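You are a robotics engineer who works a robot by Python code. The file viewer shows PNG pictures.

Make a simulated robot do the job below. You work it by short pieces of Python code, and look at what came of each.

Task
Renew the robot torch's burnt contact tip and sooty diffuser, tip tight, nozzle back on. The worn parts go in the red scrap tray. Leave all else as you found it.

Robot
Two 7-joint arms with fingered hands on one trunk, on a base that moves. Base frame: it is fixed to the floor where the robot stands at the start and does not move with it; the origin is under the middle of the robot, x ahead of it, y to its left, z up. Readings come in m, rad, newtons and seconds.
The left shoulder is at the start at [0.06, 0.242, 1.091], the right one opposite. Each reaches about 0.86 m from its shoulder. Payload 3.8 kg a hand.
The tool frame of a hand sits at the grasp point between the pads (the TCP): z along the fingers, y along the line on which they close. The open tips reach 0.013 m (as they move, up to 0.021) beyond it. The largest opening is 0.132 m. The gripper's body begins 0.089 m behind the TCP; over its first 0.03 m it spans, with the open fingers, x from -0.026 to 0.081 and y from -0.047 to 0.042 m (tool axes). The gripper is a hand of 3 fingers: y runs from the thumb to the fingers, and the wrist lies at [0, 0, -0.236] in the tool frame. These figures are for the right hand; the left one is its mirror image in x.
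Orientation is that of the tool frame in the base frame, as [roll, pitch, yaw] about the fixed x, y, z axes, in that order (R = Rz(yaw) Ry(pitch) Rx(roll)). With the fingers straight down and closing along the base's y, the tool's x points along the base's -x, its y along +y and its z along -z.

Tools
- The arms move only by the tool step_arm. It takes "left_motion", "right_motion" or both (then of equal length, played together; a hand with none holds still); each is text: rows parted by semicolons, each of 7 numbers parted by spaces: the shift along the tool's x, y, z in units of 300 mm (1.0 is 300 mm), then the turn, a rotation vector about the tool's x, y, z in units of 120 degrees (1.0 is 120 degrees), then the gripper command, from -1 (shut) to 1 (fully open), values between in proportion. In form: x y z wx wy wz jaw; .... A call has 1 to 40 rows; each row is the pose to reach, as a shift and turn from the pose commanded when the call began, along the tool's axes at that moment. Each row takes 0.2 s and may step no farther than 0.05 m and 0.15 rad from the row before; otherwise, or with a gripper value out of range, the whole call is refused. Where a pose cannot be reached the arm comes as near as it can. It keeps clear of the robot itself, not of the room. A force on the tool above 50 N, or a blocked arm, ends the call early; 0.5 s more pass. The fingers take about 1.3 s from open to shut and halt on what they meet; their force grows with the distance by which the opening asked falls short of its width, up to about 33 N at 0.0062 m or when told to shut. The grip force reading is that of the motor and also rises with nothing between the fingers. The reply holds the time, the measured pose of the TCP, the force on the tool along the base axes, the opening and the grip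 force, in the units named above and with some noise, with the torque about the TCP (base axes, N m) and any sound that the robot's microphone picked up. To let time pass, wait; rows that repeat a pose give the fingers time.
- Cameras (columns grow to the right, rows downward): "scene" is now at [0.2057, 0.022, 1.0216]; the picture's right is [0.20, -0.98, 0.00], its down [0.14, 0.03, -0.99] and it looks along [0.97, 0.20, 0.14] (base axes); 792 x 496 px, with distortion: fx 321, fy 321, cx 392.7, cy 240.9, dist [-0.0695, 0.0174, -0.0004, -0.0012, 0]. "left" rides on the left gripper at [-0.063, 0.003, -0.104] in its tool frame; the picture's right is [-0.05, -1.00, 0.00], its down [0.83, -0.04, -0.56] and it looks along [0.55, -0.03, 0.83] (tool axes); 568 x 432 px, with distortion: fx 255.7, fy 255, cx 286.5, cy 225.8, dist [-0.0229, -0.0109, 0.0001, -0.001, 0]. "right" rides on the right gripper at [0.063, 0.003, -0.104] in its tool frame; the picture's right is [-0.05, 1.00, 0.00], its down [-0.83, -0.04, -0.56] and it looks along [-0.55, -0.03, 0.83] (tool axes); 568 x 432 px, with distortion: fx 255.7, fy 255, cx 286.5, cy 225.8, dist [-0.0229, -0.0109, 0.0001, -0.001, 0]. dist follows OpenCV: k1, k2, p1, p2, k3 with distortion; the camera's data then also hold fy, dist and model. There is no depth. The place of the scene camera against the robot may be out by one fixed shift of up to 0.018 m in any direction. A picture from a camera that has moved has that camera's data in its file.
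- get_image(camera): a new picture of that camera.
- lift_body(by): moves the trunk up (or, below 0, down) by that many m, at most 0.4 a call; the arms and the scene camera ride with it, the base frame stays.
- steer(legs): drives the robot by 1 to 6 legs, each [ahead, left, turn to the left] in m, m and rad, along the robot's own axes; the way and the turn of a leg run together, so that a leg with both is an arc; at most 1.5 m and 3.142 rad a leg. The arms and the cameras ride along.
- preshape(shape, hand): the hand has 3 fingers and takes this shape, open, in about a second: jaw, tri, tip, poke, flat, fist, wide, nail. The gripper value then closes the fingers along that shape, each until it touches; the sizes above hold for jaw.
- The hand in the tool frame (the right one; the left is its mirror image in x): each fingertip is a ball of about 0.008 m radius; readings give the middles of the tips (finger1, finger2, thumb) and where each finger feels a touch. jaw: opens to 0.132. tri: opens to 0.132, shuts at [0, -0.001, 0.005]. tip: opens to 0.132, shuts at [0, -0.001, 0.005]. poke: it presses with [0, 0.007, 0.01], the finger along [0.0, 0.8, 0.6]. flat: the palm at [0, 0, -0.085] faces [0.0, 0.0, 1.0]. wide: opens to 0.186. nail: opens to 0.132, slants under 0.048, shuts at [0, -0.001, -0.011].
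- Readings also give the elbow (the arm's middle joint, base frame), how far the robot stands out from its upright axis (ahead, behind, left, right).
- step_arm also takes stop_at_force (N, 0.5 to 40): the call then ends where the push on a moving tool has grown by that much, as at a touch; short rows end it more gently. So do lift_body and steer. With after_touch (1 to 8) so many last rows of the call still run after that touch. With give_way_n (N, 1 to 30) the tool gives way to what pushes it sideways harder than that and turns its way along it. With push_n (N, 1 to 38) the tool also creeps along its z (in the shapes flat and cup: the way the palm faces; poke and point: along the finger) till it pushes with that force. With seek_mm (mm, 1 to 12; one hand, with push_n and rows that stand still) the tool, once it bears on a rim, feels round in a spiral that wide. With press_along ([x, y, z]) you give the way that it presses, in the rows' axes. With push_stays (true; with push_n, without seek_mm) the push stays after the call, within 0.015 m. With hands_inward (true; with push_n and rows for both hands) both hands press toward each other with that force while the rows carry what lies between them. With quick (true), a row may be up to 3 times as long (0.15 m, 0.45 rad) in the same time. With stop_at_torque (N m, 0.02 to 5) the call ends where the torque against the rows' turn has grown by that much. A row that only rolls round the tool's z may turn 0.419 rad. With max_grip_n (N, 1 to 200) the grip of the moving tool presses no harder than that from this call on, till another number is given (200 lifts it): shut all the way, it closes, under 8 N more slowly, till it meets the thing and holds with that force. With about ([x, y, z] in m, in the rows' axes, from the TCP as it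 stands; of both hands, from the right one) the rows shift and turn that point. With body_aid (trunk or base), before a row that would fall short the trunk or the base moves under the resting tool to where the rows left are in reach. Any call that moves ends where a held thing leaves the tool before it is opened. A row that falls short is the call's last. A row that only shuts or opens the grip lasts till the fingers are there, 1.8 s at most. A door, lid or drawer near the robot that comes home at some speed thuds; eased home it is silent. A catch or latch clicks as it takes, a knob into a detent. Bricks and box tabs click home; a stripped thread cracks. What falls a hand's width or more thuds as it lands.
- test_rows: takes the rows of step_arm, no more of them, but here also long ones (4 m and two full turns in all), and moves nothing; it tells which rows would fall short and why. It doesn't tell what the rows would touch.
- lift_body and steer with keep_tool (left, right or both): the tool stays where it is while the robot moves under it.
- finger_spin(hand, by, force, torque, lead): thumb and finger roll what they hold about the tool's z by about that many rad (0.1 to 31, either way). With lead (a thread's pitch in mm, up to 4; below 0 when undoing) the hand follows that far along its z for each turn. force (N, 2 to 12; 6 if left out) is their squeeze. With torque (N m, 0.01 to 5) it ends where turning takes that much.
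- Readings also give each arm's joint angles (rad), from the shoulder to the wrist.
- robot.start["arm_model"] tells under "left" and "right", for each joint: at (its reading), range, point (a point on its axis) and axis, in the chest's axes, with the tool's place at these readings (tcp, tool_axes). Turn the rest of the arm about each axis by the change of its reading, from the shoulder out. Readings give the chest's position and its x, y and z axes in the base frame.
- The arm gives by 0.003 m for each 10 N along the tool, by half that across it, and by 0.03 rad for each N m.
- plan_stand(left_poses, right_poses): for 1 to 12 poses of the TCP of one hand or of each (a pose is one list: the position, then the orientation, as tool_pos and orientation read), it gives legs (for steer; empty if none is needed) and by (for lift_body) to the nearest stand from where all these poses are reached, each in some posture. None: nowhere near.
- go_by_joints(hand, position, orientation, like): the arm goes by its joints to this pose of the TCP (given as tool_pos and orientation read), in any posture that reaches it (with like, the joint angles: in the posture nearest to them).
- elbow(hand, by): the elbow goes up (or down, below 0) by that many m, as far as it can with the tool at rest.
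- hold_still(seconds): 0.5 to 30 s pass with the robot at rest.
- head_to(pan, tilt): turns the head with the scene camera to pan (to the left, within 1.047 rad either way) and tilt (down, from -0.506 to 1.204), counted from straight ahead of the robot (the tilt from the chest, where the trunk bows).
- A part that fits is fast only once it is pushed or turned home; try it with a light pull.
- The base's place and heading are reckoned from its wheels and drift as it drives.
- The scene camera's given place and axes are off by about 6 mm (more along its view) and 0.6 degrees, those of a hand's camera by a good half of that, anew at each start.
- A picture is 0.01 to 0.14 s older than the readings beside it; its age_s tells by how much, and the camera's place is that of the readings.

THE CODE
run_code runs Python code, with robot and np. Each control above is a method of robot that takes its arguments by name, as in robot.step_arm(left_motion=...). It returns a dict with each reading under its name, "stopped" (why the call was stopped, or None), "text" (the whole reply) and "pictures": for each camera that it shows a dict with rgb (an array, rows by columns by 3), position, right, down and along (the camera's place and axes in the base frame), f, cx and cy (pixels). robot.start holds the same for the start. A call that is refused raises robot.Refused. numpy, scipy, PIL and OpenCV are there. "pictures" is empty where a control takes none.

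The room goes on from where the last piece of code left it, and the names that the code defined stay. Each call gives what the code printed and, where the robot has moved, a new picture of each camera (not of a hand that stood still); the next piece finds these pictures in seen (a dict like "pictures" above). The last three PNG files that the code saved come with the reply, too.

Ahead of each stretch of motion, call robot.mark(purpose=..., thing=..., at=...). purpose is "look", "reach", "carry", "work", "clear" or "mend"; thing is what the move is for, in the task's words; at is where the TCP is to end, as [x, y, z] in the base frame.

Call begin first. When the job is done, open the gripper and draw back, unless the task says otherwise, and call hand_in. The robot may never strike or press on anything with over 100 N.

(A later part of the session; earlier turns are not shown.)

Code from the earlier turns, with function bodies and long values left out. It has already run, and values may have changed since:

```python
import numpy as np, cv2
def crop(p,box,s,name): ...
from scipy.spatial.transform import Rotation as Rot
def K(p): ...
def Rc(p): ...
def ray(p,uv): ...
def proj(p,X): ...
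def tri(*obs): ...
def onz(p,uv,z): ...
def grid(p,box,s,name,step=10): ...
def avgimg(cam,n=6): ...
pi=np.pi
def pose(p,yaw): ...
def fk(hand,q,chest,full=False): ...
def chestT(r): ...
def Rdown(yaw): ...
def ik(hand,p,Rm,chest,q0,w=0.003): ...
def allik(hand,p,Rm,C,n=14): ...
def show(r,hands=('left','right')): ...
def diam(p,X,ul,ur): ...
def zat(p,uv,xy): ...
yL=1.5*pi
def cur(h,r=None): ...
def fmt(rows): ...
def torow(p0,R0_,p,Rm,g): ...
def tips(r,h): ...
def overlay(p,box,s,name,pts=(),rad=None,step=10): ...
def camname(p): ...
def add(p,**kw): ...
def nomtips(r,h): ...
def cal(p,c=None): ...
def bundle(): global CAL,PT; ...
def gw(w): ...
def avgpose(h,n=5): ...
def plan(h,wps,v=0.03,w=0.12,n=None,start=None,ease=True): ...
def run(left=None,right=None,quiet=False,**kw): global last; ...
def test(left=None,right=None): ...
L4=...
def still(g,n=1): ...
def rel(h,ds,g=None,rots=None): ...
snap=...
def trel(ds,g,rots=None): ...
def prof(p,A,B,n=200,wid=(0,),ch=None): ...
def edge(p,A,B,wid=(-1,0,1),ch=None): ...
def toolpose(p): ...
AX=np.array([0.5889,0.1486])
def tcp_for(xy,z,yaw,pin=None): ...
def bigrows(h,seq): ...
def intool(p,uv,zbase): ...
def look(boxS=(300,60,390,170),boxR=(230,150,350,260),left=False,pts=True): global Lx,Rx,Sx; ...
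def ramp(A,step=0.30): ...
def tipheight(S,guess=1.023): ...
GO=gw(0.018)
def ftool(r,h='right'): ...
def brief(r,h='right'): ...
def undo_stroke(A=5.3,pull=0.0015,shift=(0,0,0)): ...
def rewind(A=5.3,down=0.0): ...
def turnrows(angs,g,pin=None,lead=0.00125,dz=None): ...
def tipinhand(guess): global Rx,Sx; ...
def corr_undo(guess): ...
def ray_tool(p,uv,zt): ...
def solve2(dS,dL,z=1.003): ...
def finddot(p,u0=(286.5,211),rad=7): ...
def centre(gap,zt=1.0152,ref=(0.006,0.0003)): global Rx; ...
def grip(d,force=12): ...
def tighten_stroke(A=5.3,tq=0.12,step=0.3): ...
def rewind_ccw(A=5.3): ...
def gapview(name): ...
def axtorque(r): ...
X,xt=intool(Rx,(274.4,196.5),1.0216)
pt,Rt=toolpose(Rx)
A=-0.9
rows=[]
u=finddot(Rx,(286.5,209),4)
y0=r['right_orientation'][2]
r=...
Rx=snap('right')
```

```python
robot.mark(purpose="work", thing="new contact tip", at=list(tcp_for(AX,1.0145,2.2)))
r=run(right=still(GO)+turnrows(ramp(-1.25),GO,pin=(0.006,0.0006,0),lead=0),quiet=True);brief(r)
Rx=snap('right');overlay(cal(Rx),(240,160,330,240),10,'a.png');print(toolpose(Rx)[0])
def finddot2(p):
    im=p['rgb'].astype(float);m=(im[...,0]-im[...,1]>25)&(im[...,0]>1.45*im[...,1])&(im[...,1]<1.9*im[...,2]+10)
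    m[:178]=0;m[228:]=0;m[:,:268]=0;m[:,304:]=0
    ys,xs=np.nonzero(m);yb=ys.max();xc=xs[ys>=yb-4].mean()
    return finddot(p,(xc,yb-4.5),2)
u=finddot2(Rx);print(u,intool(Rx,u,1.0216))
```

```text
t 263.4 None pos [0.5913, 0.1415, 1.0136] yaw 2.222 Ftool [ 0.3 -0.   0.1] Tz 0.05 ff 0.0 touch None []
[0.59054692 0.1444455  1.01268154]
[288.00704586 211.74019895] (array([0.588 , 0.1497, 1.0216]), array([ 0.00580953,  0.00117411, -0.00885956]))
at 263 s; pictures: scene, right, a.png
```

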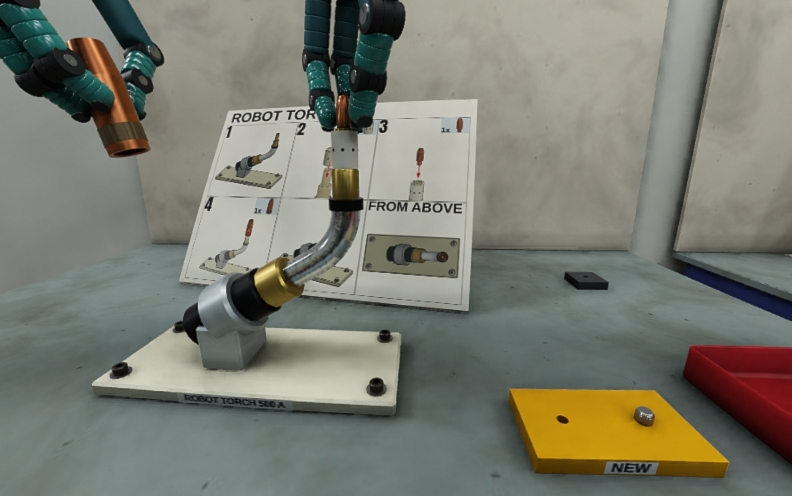

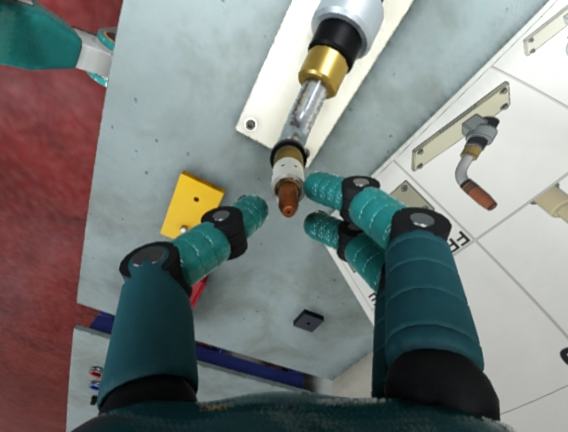

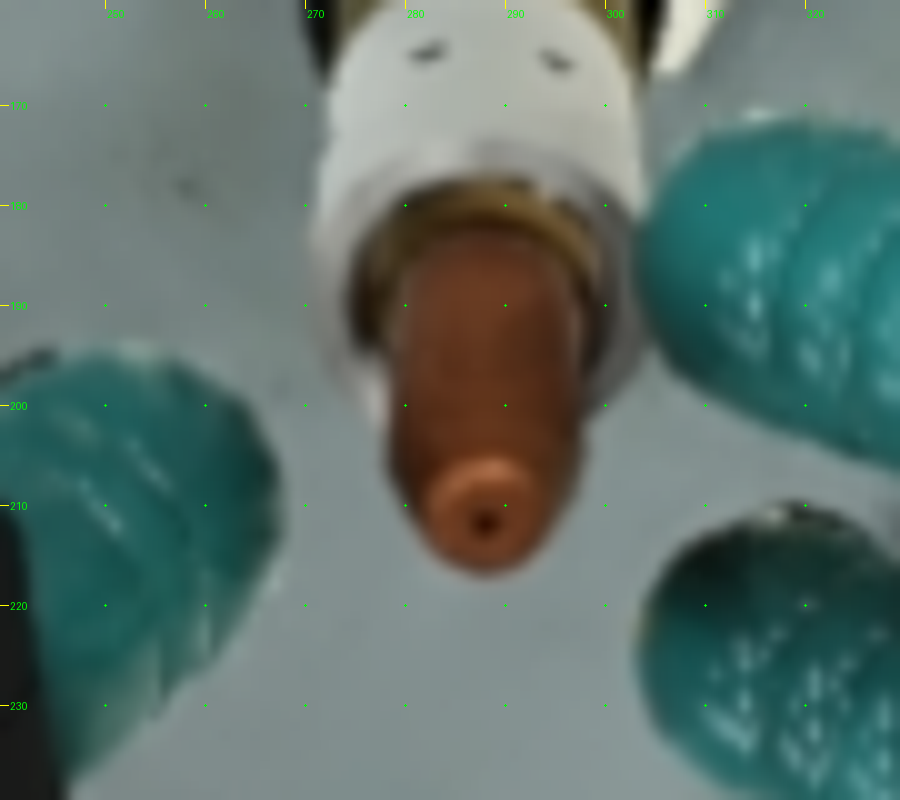

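```python
robot.mark(purpose="work", thing="new contact tip", at=list(tcp_for(AX,1.0145,1.3)))
r=grip(np.array([0.0005,0.0003,-0.0015]),force=20);print(r['right_fingertips'],axtorque(r));y0=r['right_orientation'][2]
Rx=snap('right');u=finddot2(Rx);X,xt=intool(Rx,u,1.0216);print(u,xt)
if abs(xt[0]-0.0054)<0.0011:
    r=run(right=turnrows([0.1,0.3,0.55,0.8,1.0],-1,pin=(0.0054,0.0008,0),lead=0),max_grip_n=200,stop_at_torque=0.22);print(axtorque(r),r['right_fingertips'],'turned',y0-r['right_orientation'][2])
    Rx=snap('right')
overlay(cal(Rx),(240,160,330,240),10,'a.png');print(intool(Rx,finddot2(Rx),1.0216))
```

```text
t 264.8 None pos [0.5909, 0.1437, 1.015] yaw 2.22 Ftool [ 0.6 -3.1  0. ] Tz 0.0 ff 19.4 touch [[0.0078, 0.0058, 0.0048], None, [0.0005, -0.0031, 0.0019]] []
[[0.0122, 0.0092, 0.0044], [-0.0116, -0.0001, 0.0023], [-0.0007, -0.008, 0.0027]] -0.0197110857478282
[288.73369919 211.55199284] [ 0.00470085  0.00148704 -0.00693064]
t 266.2 stopped: None
right pos [0.5844, 0.1483, 1.0155] ori [-3.135, -0.003, 1.231] F [-2.8, 7.4, 0.0] T [0.05, -0.08, 0.07] w 0.0 ff 33.2 q [2.412, 0.562, -1.478, 1.492, 2.028, -1.52, 1.763]
  > left_touch: [[-0.0076, 0.0099, 0.0054], [0.0091, 0.0119, 0.0046], [-0.0001, -0.0117, 0.0023]]
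  > right_touch: [[0.0074, 0.0069, 0.0078], -, [-0.0008, -0.003, 0.0023]]
  > right joints allow a turn about the tool's z of: [1.745, -4.887]
chest [0.1776, 0.0704, 1.0976] base [0.1414, 0.0693, 0.001]
0.032395634221866344 [[0.0118, 0.0074, 0.0056], [-0.0113, -0.0032, 0.0004], [-0.0002, -0.0058, 0.0024]] turned 0.9890000000000001
(array([0.591 , 0.149 , 1.0216]), array([ 0.00285792,  0.00404722, -0.00799673]))
at 266 s; pictures: scene, right, a.png
```

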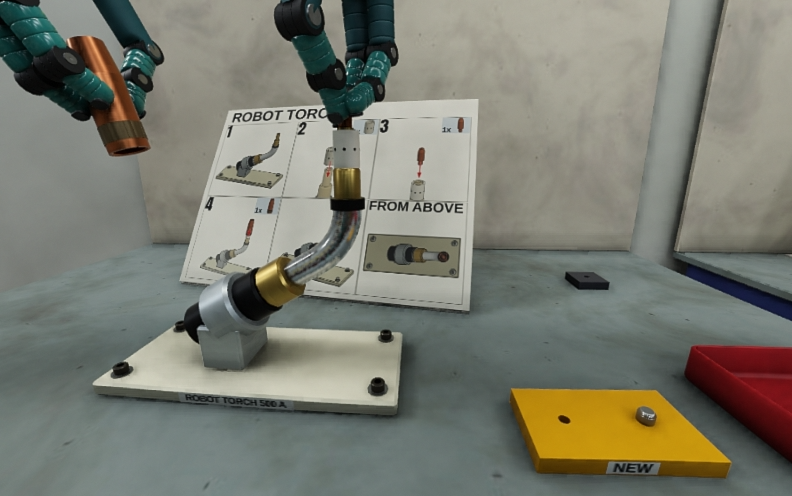

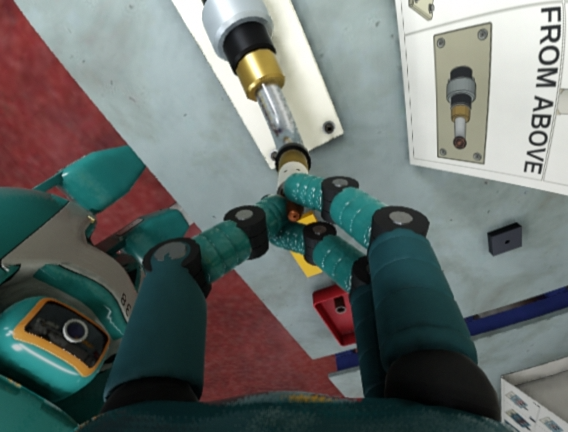

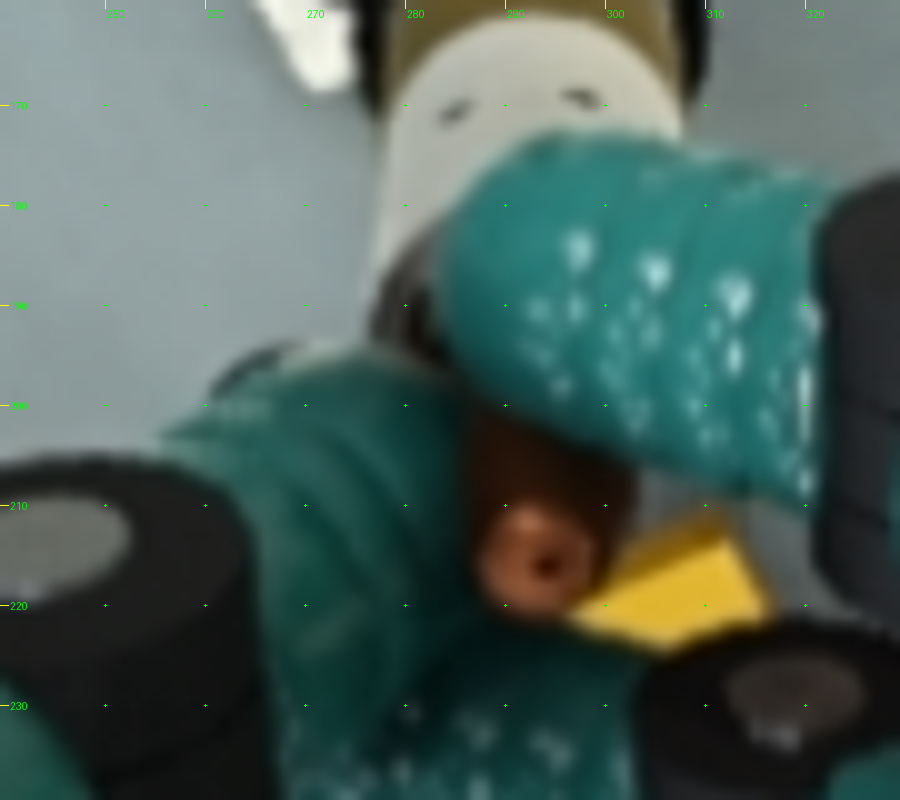

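```python
robot.mark(purpose="clear", thing="new contact tip", at=[0.53,-0.08,1.10])
r=run(right=still(gw(0.03),1),quiet=True);brief(r)
p0,Rs=cur('right');y0=r['right_orientation'][2]
rows=plan('right',[(p0+[0,0,0.025],y0,gw(0.04)),(p0+[-0.008,-0.035,0.055],y0+0.15,gw(0.07)),((0.53,-0.08,1.10),y0+1.0,1.0)],v=0.03)
print(len(rows))
if test(right=rows):
    r=run(right=rows)
    Sx=snap('scene');Lx=snap('left');print('tip height',tipheight(Sx))
    grid(Sx,(305,80,385,225),7,'a.png');grid(Lx,(230,150,350,350),5,'b.png');grid(Sx,(20,10,190,180),6,'c.png')
```

```text
t 268.3 None pos [0.5839, 0.1488, 1.0153] yaw 1.232 Ftool [0.5 0.7 0. ] Tz -0.02 ff 0.1 touch None []
12
every row is in reach
right fingertips at the last pose, as now bent (base frame): [[0.542, -0.06, 1.097], [0.555, -0.08, 1.097], [0.511, -0.098, 1.098]]
t 271.2 stopped: None
right pos [0.5285, -0.0833, 1.1046] ori [-3.137, 0.007, 2.224] F [-0.2, -0.5, 1.0] T [0.04, -0.02, -0.01] w 0.1321 ff 0.0 q [2.328, 1.251, -1.168, 1.977, 2.152, -1.829, 0.703]
  > left_touch: [[-0.0076, 0.0093, 0.0049], [0.0088, 0.0116, 0.0058], [0.0002, -0.0115, 0.0034]]
  > right joints allow a turn about the tool's z of: [2.443, -3.84]
chest [0.1778, 0.0695, 1.0955] base [0.1413, 0.0692, 0.001]
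tip height 0.049699999999999855
at 271 s; pictures: scene, right, a.png, b.png, c.png
```

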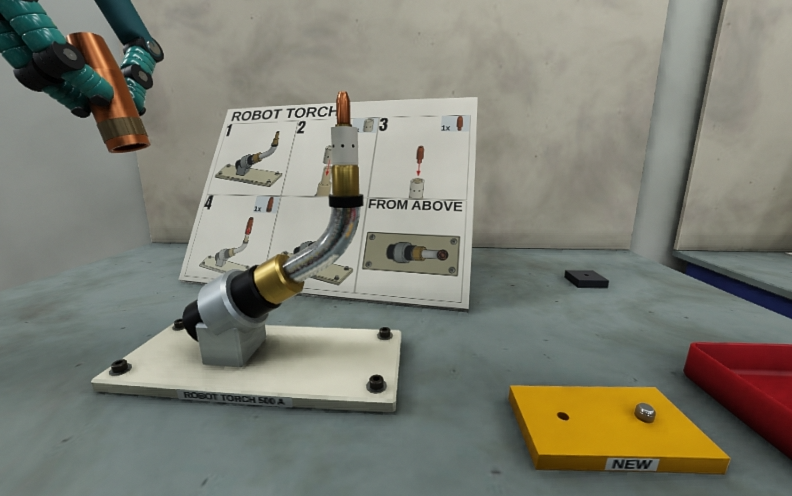

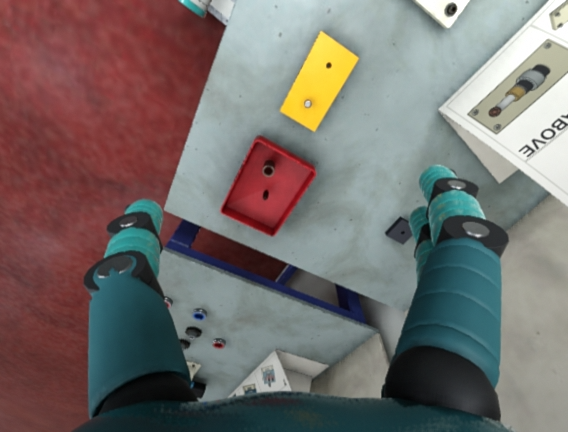

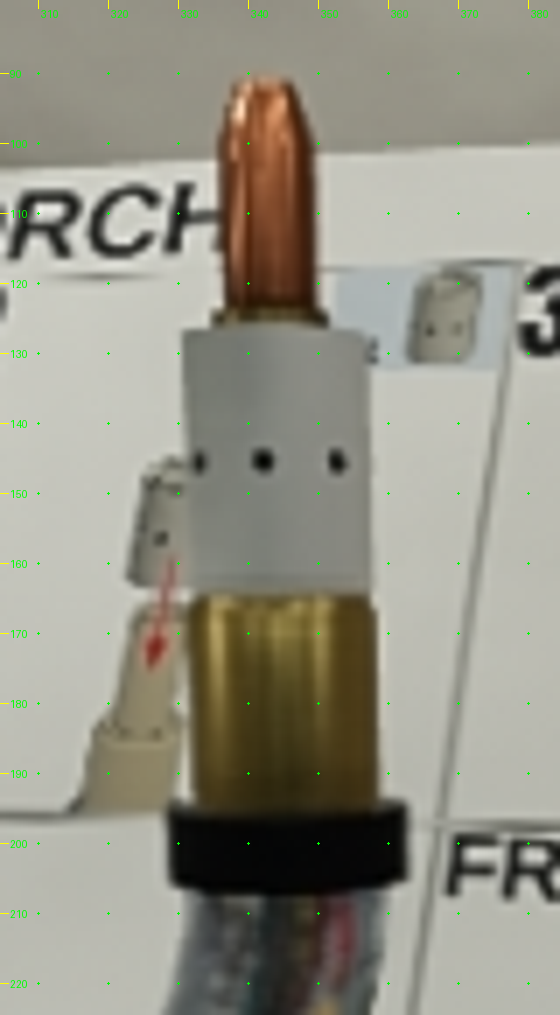

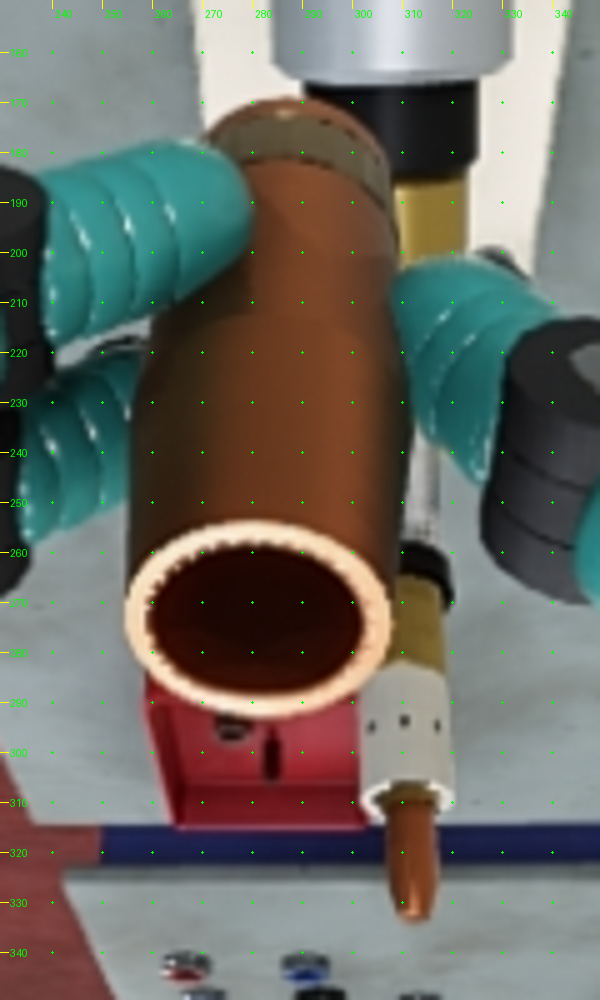

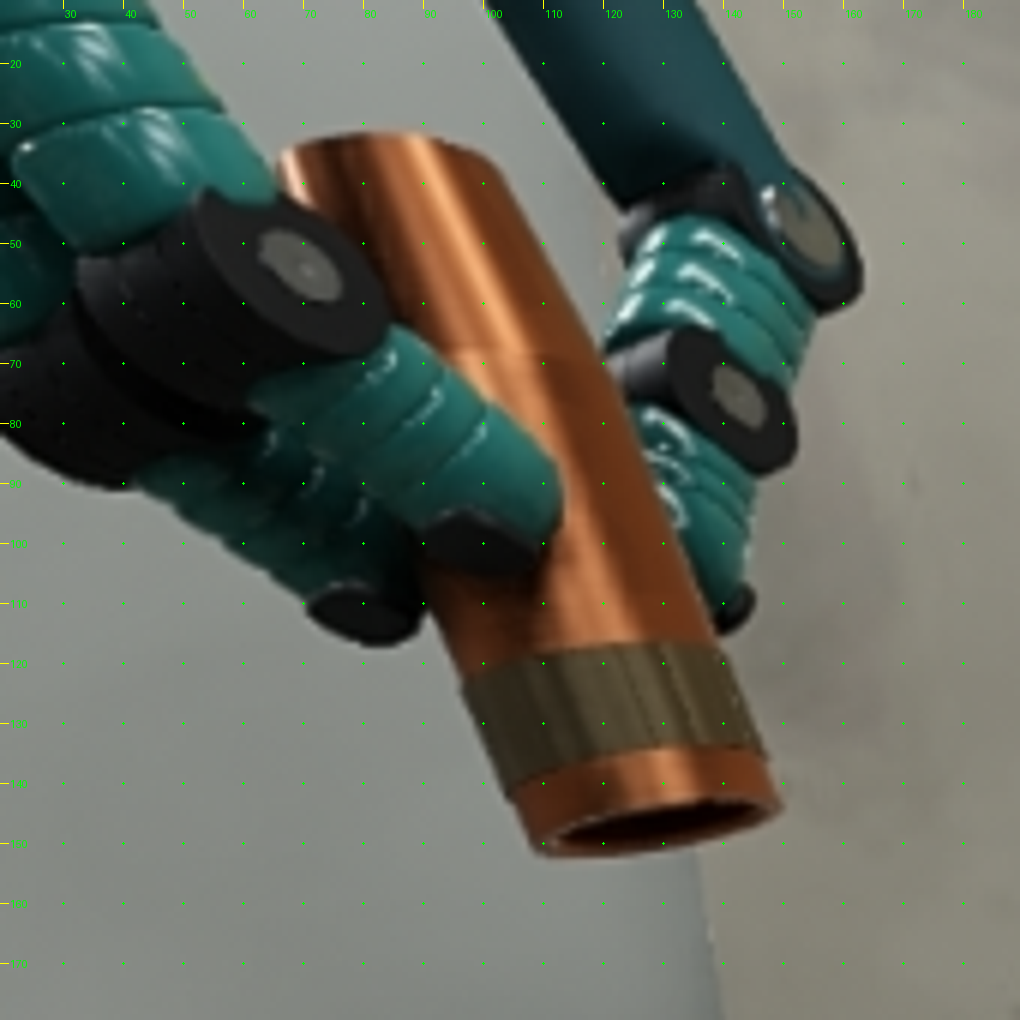

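```python
t0=ray_tool(L4,(284.8,270.2),-0.034);t1=ray_tool(Lx,(281.2,273.3),-0.034)
b0=ray_tool(L4,(286.0,167.0),0.040);b1=ray_tool(Lx,(287.0,168.8),0.040)
print(t0,t1,b0,b1)
p4,R4=toolpose(L4);ax4=p4+R4@t0;print('axis',ax4,p4)
up4=R4.T@np.array([0,0,-1.]);bc0=t0+up4*0.074;bc1=bc0+(b1-b0)
a=(bc1-t1)/np.linalg.norm(bc1-t1);print('axis in tool',a,'bottom',bc1)
Rn=Rdown(yL)@Rot.align_vectors([[0,0,1]],[a])[0].as_matrix();print(Rn@a)
tgt=np.r_[ax4[:2],1.031]-Rn@bc1;print(tgt)
st=toolpose(Lx);print(st[0],cur('left')[0])
rows=plan('left',[((0.575,0.23,1.075),Rot.from_matrix([Rn,st[1]]).mean().as_matrix(),-1),(tgt+[0,0.015,0.012],Rn,-1),(tgt,Rn,-1)],v=0.022,start=st)
print(len(rows))
if test(left=rows):
    robot.mark(purpose="carry", thing="torch nozzle", at=list(tgt))
    r=run(left=rows)
    Sx=snap('scene');Lx=snap('left')
    grid(Sx,(300,0,390,170),6,'a.png');grid(Lx,(240,110,340,300),5,'b.png')
```

```text
[-0.00010317  0.00142747 -0.034     ] [ 0.00155347  0.00271807 -0.034     ] [-0.01250728  0.00153478  0.04      ] [-0.01142888  0.00089116  0.04      ]
axis [0.58868223 0.14887884 1.02403836] [0.58982906 0.14871154 0.99002792]
axis in tool [-0.00959534 -0.0343498   0.99936381] bottom [0.00084298 0.00017465 0.03999756]
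[-1.26575446e-16 -6.14916511e-19 -1.00000000e+00]
[0.59023055 0.15010555 1.07095802]
[0.55761572 0.31048784 1.02431906] [0.5565 0.312  1.0229]
11
every row is in reach
left fingertips at the last pose, as now bent (base frame): [[0.577, 0.163, 1.066], [0.573, 0.139, 1.065], [0.605, 0.151, 1.066]]
t 274.0 stopped: None
left pos [0.5895, 0.1499, 1.0687] ori [3.109, -0.013, -1.568] F [-0.2, 0.5, -0.5] T [-0.02, -0.01, -0.02] w 0.0165 ff 32.8 q [2.452, 1.026, -1.506, 1.738, -1.009, 1.614, 1.236]
  > left_touch: [[-0.008, 0.0087, 0.0041], [0.0093, 0.0113, 0.0049], [0.0005, -0.0117, 0.0036]]
  > left joints allow a turn about the tool's z of: [4.363, -2.094]
chest [0.1765, 0.0687, 1.0969] base [0.1413, 0.0692, 0.001]
at 274 s; pictures: scene, left, a.png, b.png
```

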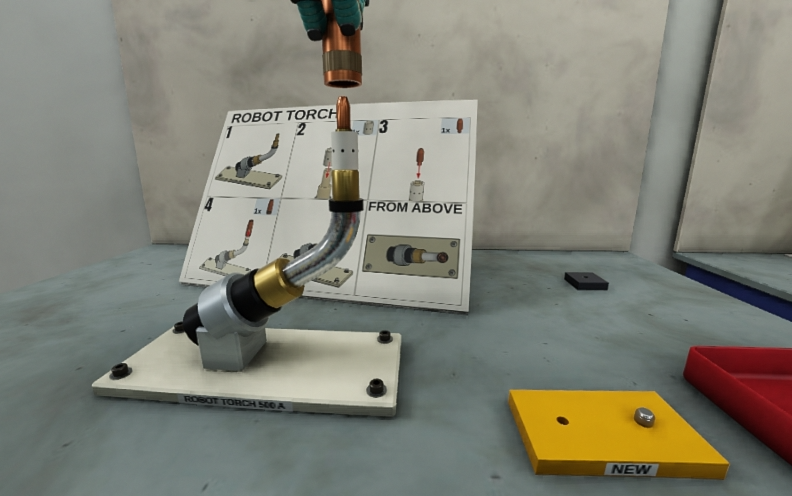

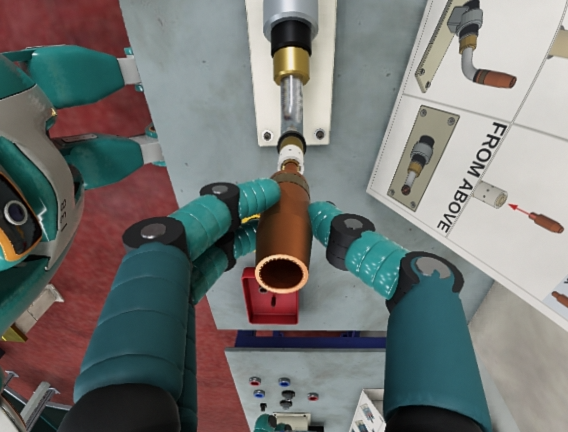

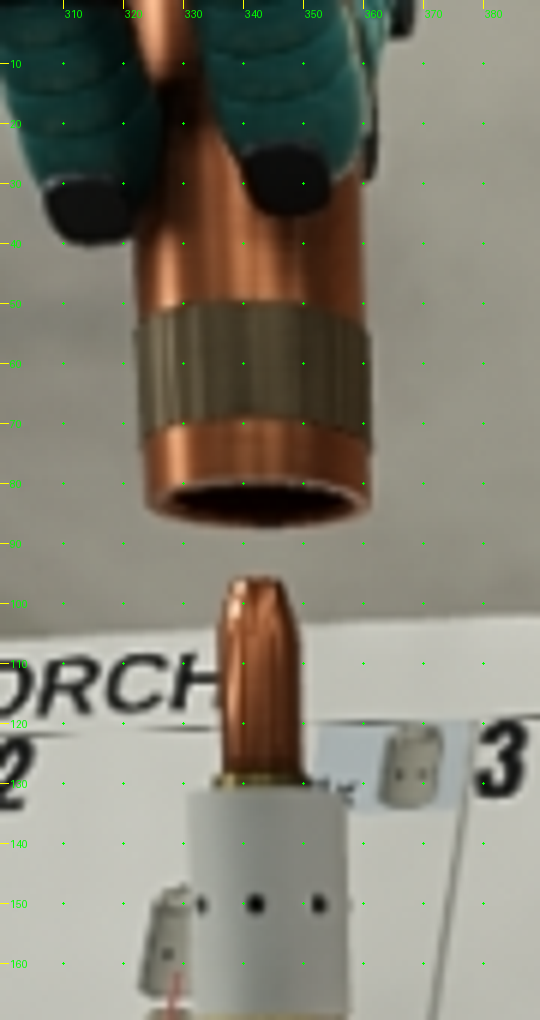

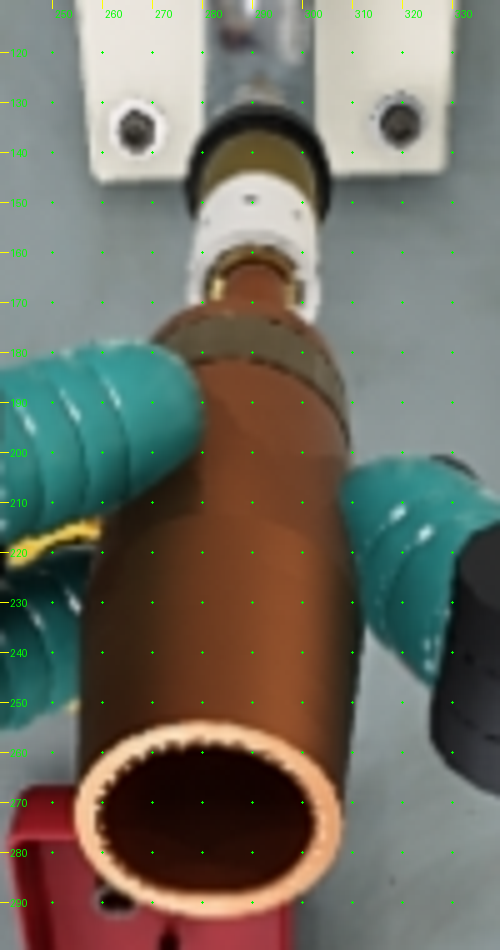

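```python
d=np.array([0.0005,0.0007,-0.027])
robot.mark(purpose="carry", thing="torch nozzle", at=list(cur('left')[0]+d))
r=run(left=rel('left',[d*[0.5,0.5,0.15],d*[1,1,0.45],d*[1,1,0.8],d]),stop_at_force=5,quiet=True);brief(r,'left')
Sx=snap('scene');Lx=snap('left')
grid(Sx,(310,90,380,160),13,'a.png');grid(Lx,(255,130,325,215),11,'b.png')
```

```text
t 275.5 None pos [0.5888, 0.151, 1.043] yaw -1.565 Ftool [0.7 0.4 1.6] Tz -0.03 ff 32.6 touch [[-0.0076, 0.009, 0.0046], [0.0092, 0.0117, 0.0049], [-0.0008, -0.0116, 0.0028]] []
at 276 s; pictures: scene, left, a.png, b.png
```

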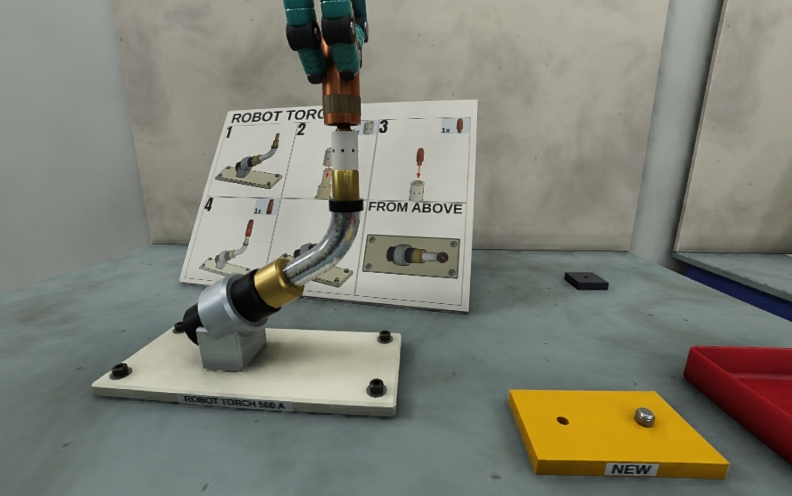

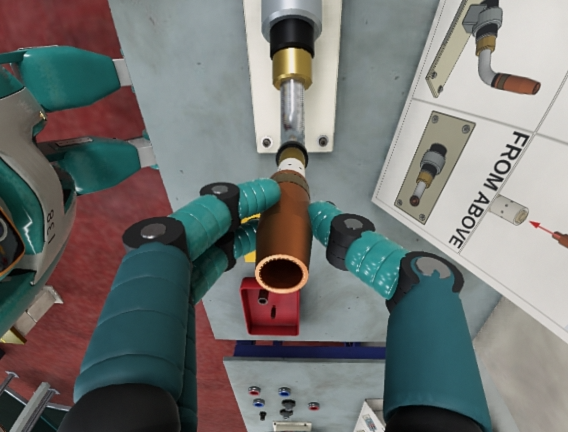

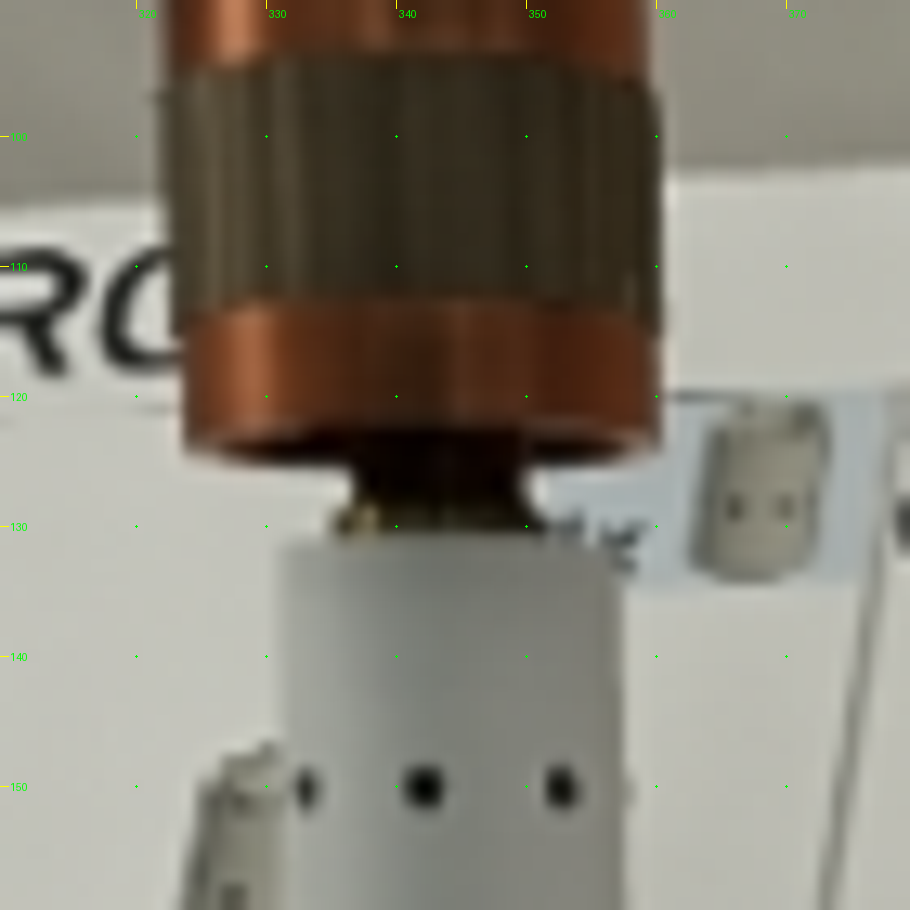

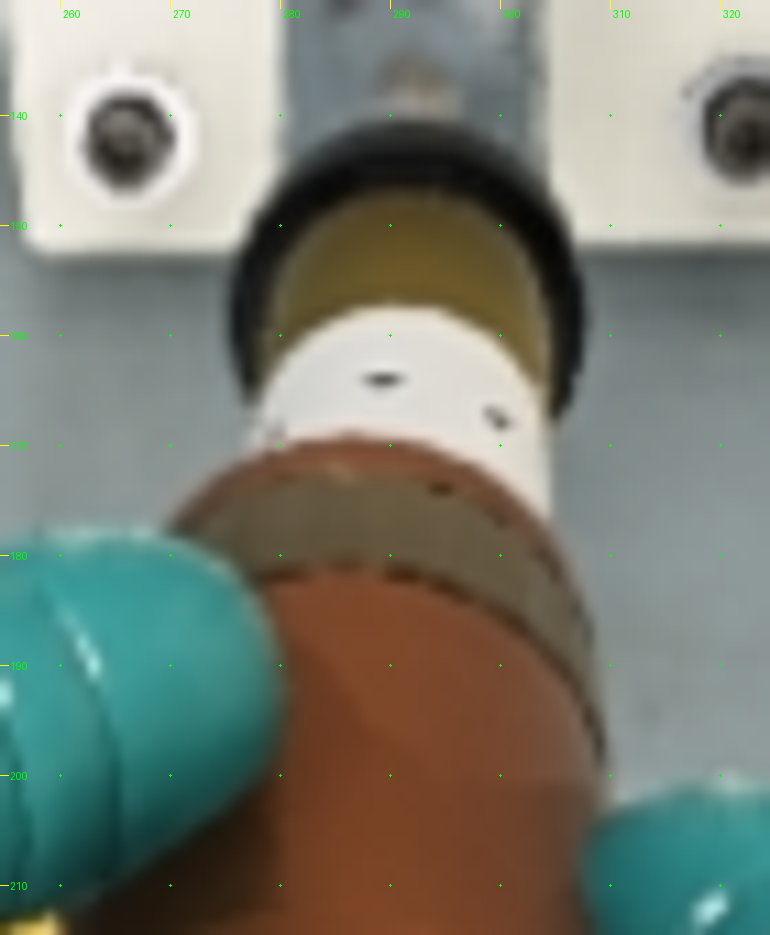

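```python
off=solve2(-1.3,-2.8);print(off)
d=np.r_[-off,-0.0028]
robot.mark(purpose="carry", thing="torch nozzle", at=list(cur('left')[0]+d))
r=run(left=rel('left',[d*0.6,d]),stop_at_force=5,quiet=True);brief(r,'left')
Sx=snap('scene');Lx=snap('left')
grid(Sx,(310,90,380,160),13,'a.png');grid(Lx,(255,130,325,215),11,'b.png')
```

```text
[-0.00175441  0.00042023]
t 276.2 None pos [0.5918, 0.1496, 1.0401] yaw -1.565 Ftool [ 0.3 -0.5  1.9] Tz 0.02 ff 32.6 touch [[-0.0077, 0.0093, 0.0044], [0.0093, 0.0116, 0.0053], [0.0, -0.0101, 0.0034]] []
at 276 s; pictures: scene, a.png, b.png
```

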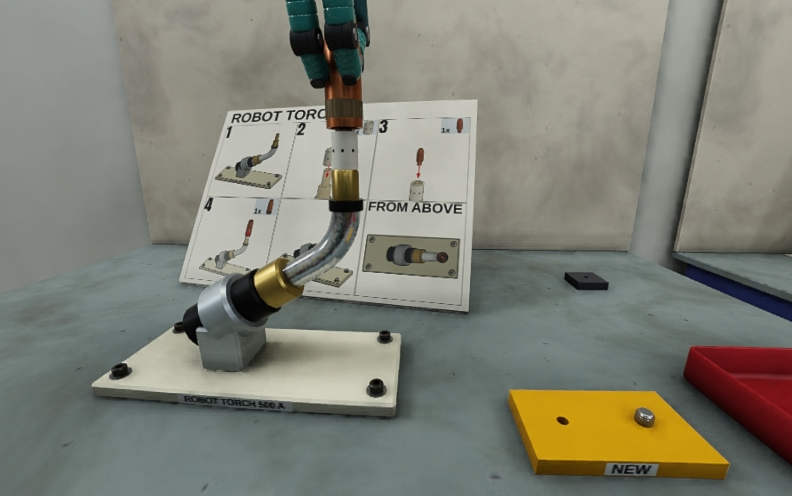

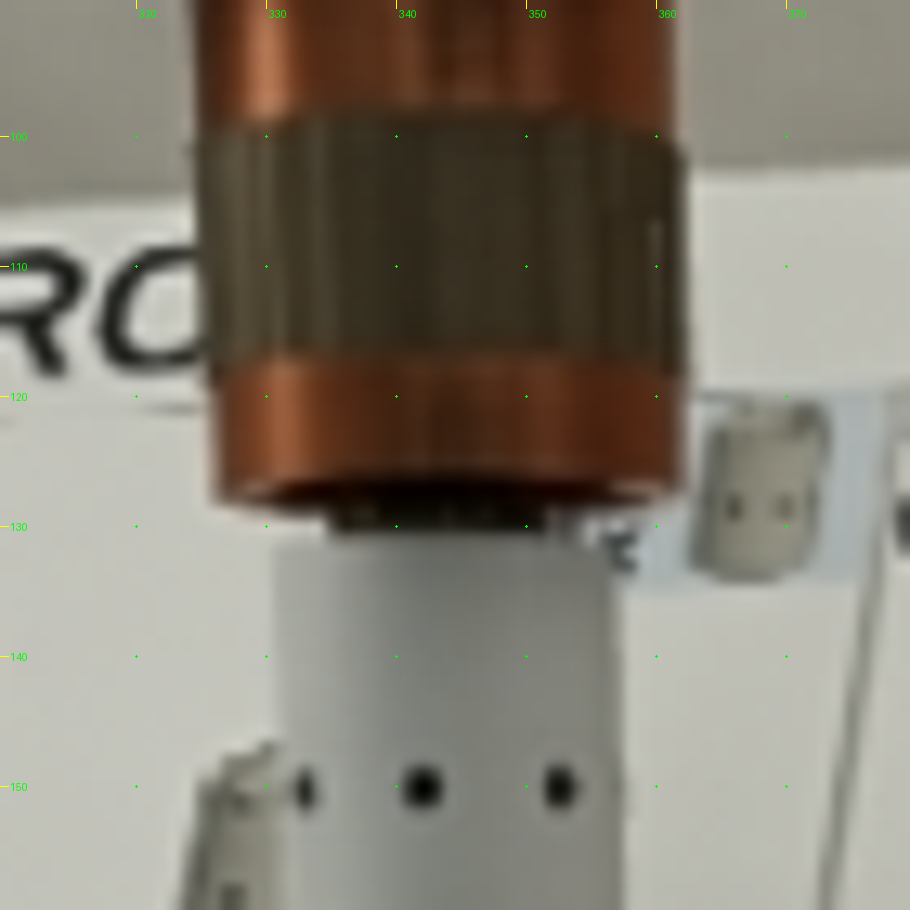

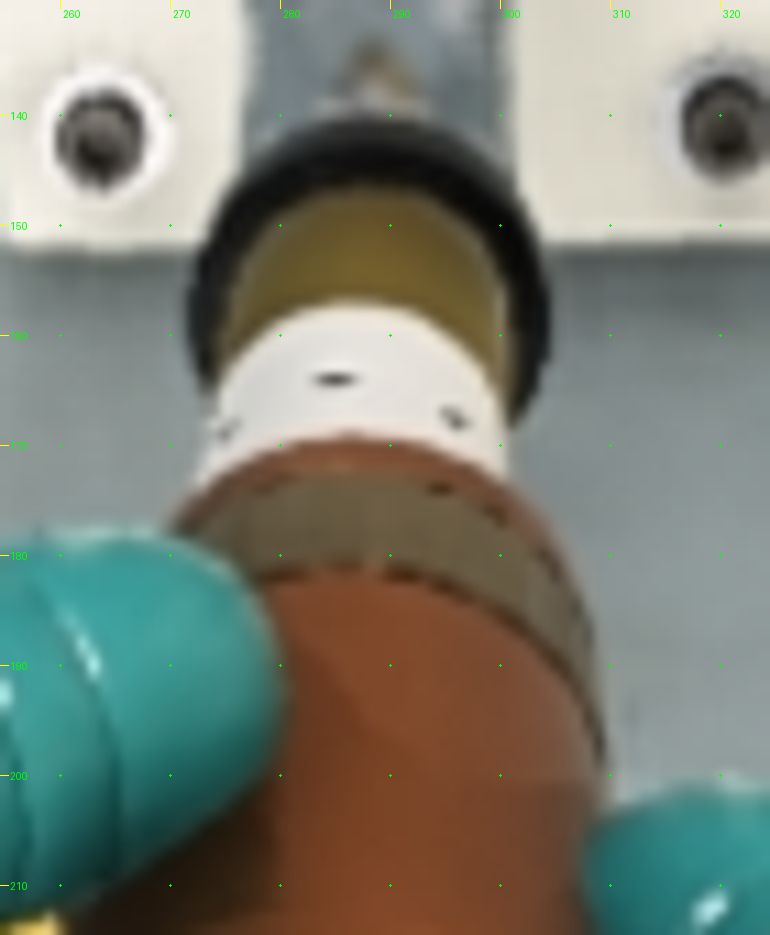

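```python
off=solve2(0.8,1.1);print(off)
zs=[0.0005,0.002,0.004,0.007,0.011,0.016,0.021,0.025,0.028,0.031,0.035,0.039,0.043,0.046,0.049,0.052]
robot.mark(purpose="work", thing="torch nozzle", at=[0.591,0.150,0.99])
r=run(left=rel('left',[(-off[0],-off[1],-z) for z in zs]),stop_at_force=7)
Sx=snap('scene');Lx=snap('left')
grid(Sx,(300,90,390,230),7,'a.png');grid(Lx,(240,130,340,300),6,'b.png')
```

```text
[ 0.00068753 -0.00037784]
t 279.9 stopped: stopped in row 16 (left hand): the force on the tool changed by as much as was asked; the commanded pose now lies on the row's line, as far along as the tool got
left pos [0.5905, 0.1514, 0.9954] ori [3.107, -0.012, -1.569] F [1.1, -2.2, -1.5] T [-0.03, 0.03, 0.01] w 0.0169 ff 32.8 q [2.367, 1.03, -1.578, 1.85, -1.103, 1.466, 1.271]
  > left_touch: [[-0.008, 0.0092, 0.0039], [0.0088, 0.0125, 0.0047], [-0.0002, -0.0107, 0.0031]]
  > left joints allow a turn about the tool's z of: [4.363, -2.094]
  > stopped in row 16 (left hand): the force on the tool changed by as much as was asked; the commanded pose now lies on the row's line, as far along as the tool got
chest [0.1777, 0.0691, 1.0969] base [0.1414, 0.0692, 0.001]
at 280 s; pictures: scene, left, a.png, b.png
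```

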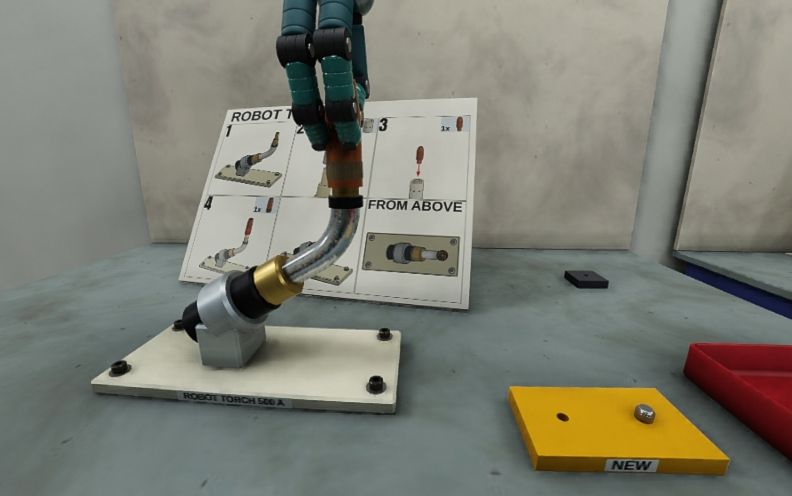

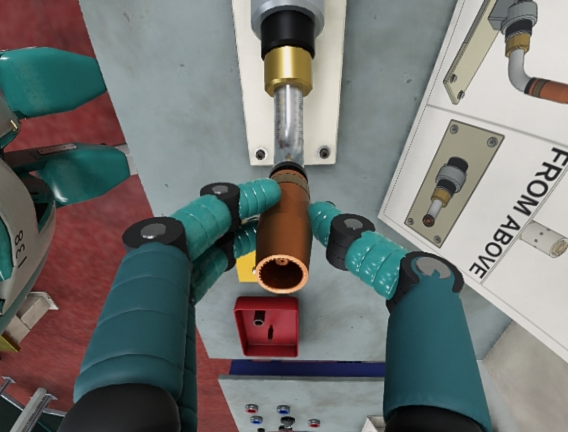

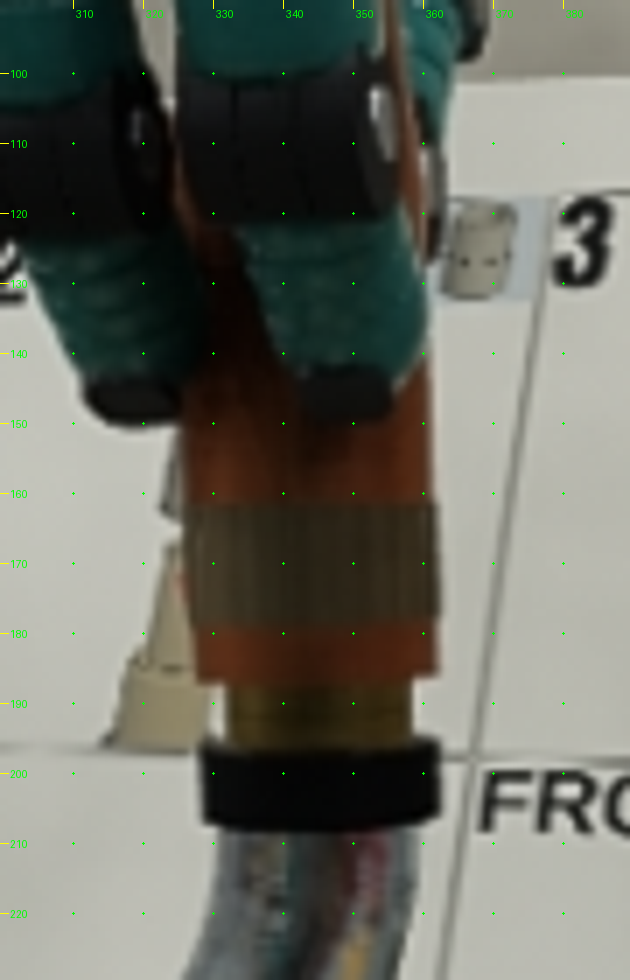

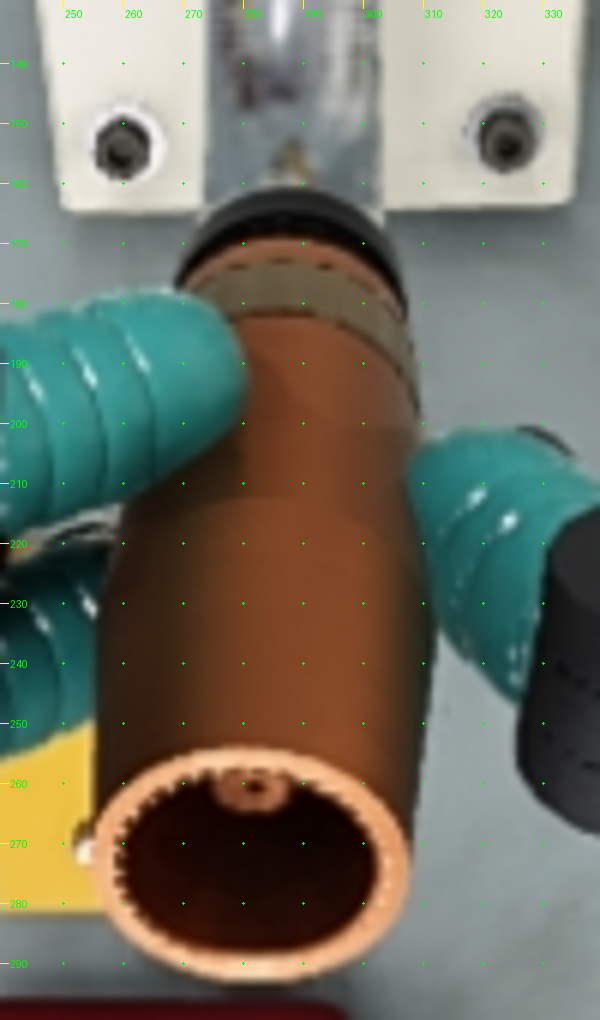

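```python
robot.mark(purpose="work", thing="torch nozzle", at=[0.591,0.150,0.9895])
r=run(left=rel('left',[(0,-0.0007,-z) for z in np.arange(1,11)*0.0018]),stop_at_force=28)
Sx=snap('scene');Lx=snap('left')
grid(Sx,(300,90,390,230),7,'a.png');grid(Lx,(240,130,340,300),6,'b.png')
```

```text
t 282.3 stopped: None
left pos [0.5917, 0.1505, 0.9878] ori [3.108, -0.015, -1.568] F [-3.0, 2.4, 18.7] T [0.05, 0.16, -0.02] w 0.0175 ff 32.9 q [2.349, 1.025, -1.58, 1.854, -1.121, 1.45, 1.274]
  > left_touch: [[-0.0069, 0.0098, 0.0066], [0.0084, 0.0122, 0.0051], [-0.0005, -0.0121, 0.0035]]
  > left joints allow a turn about the tool's z of: [4.363, -2.094]
  > heard: snap
chest [0.1767, 0.0702, 1.097] base [0.1413, 0.0692, 0.001]
at 282 s; pictures: scene, left, a.png, b.png
```

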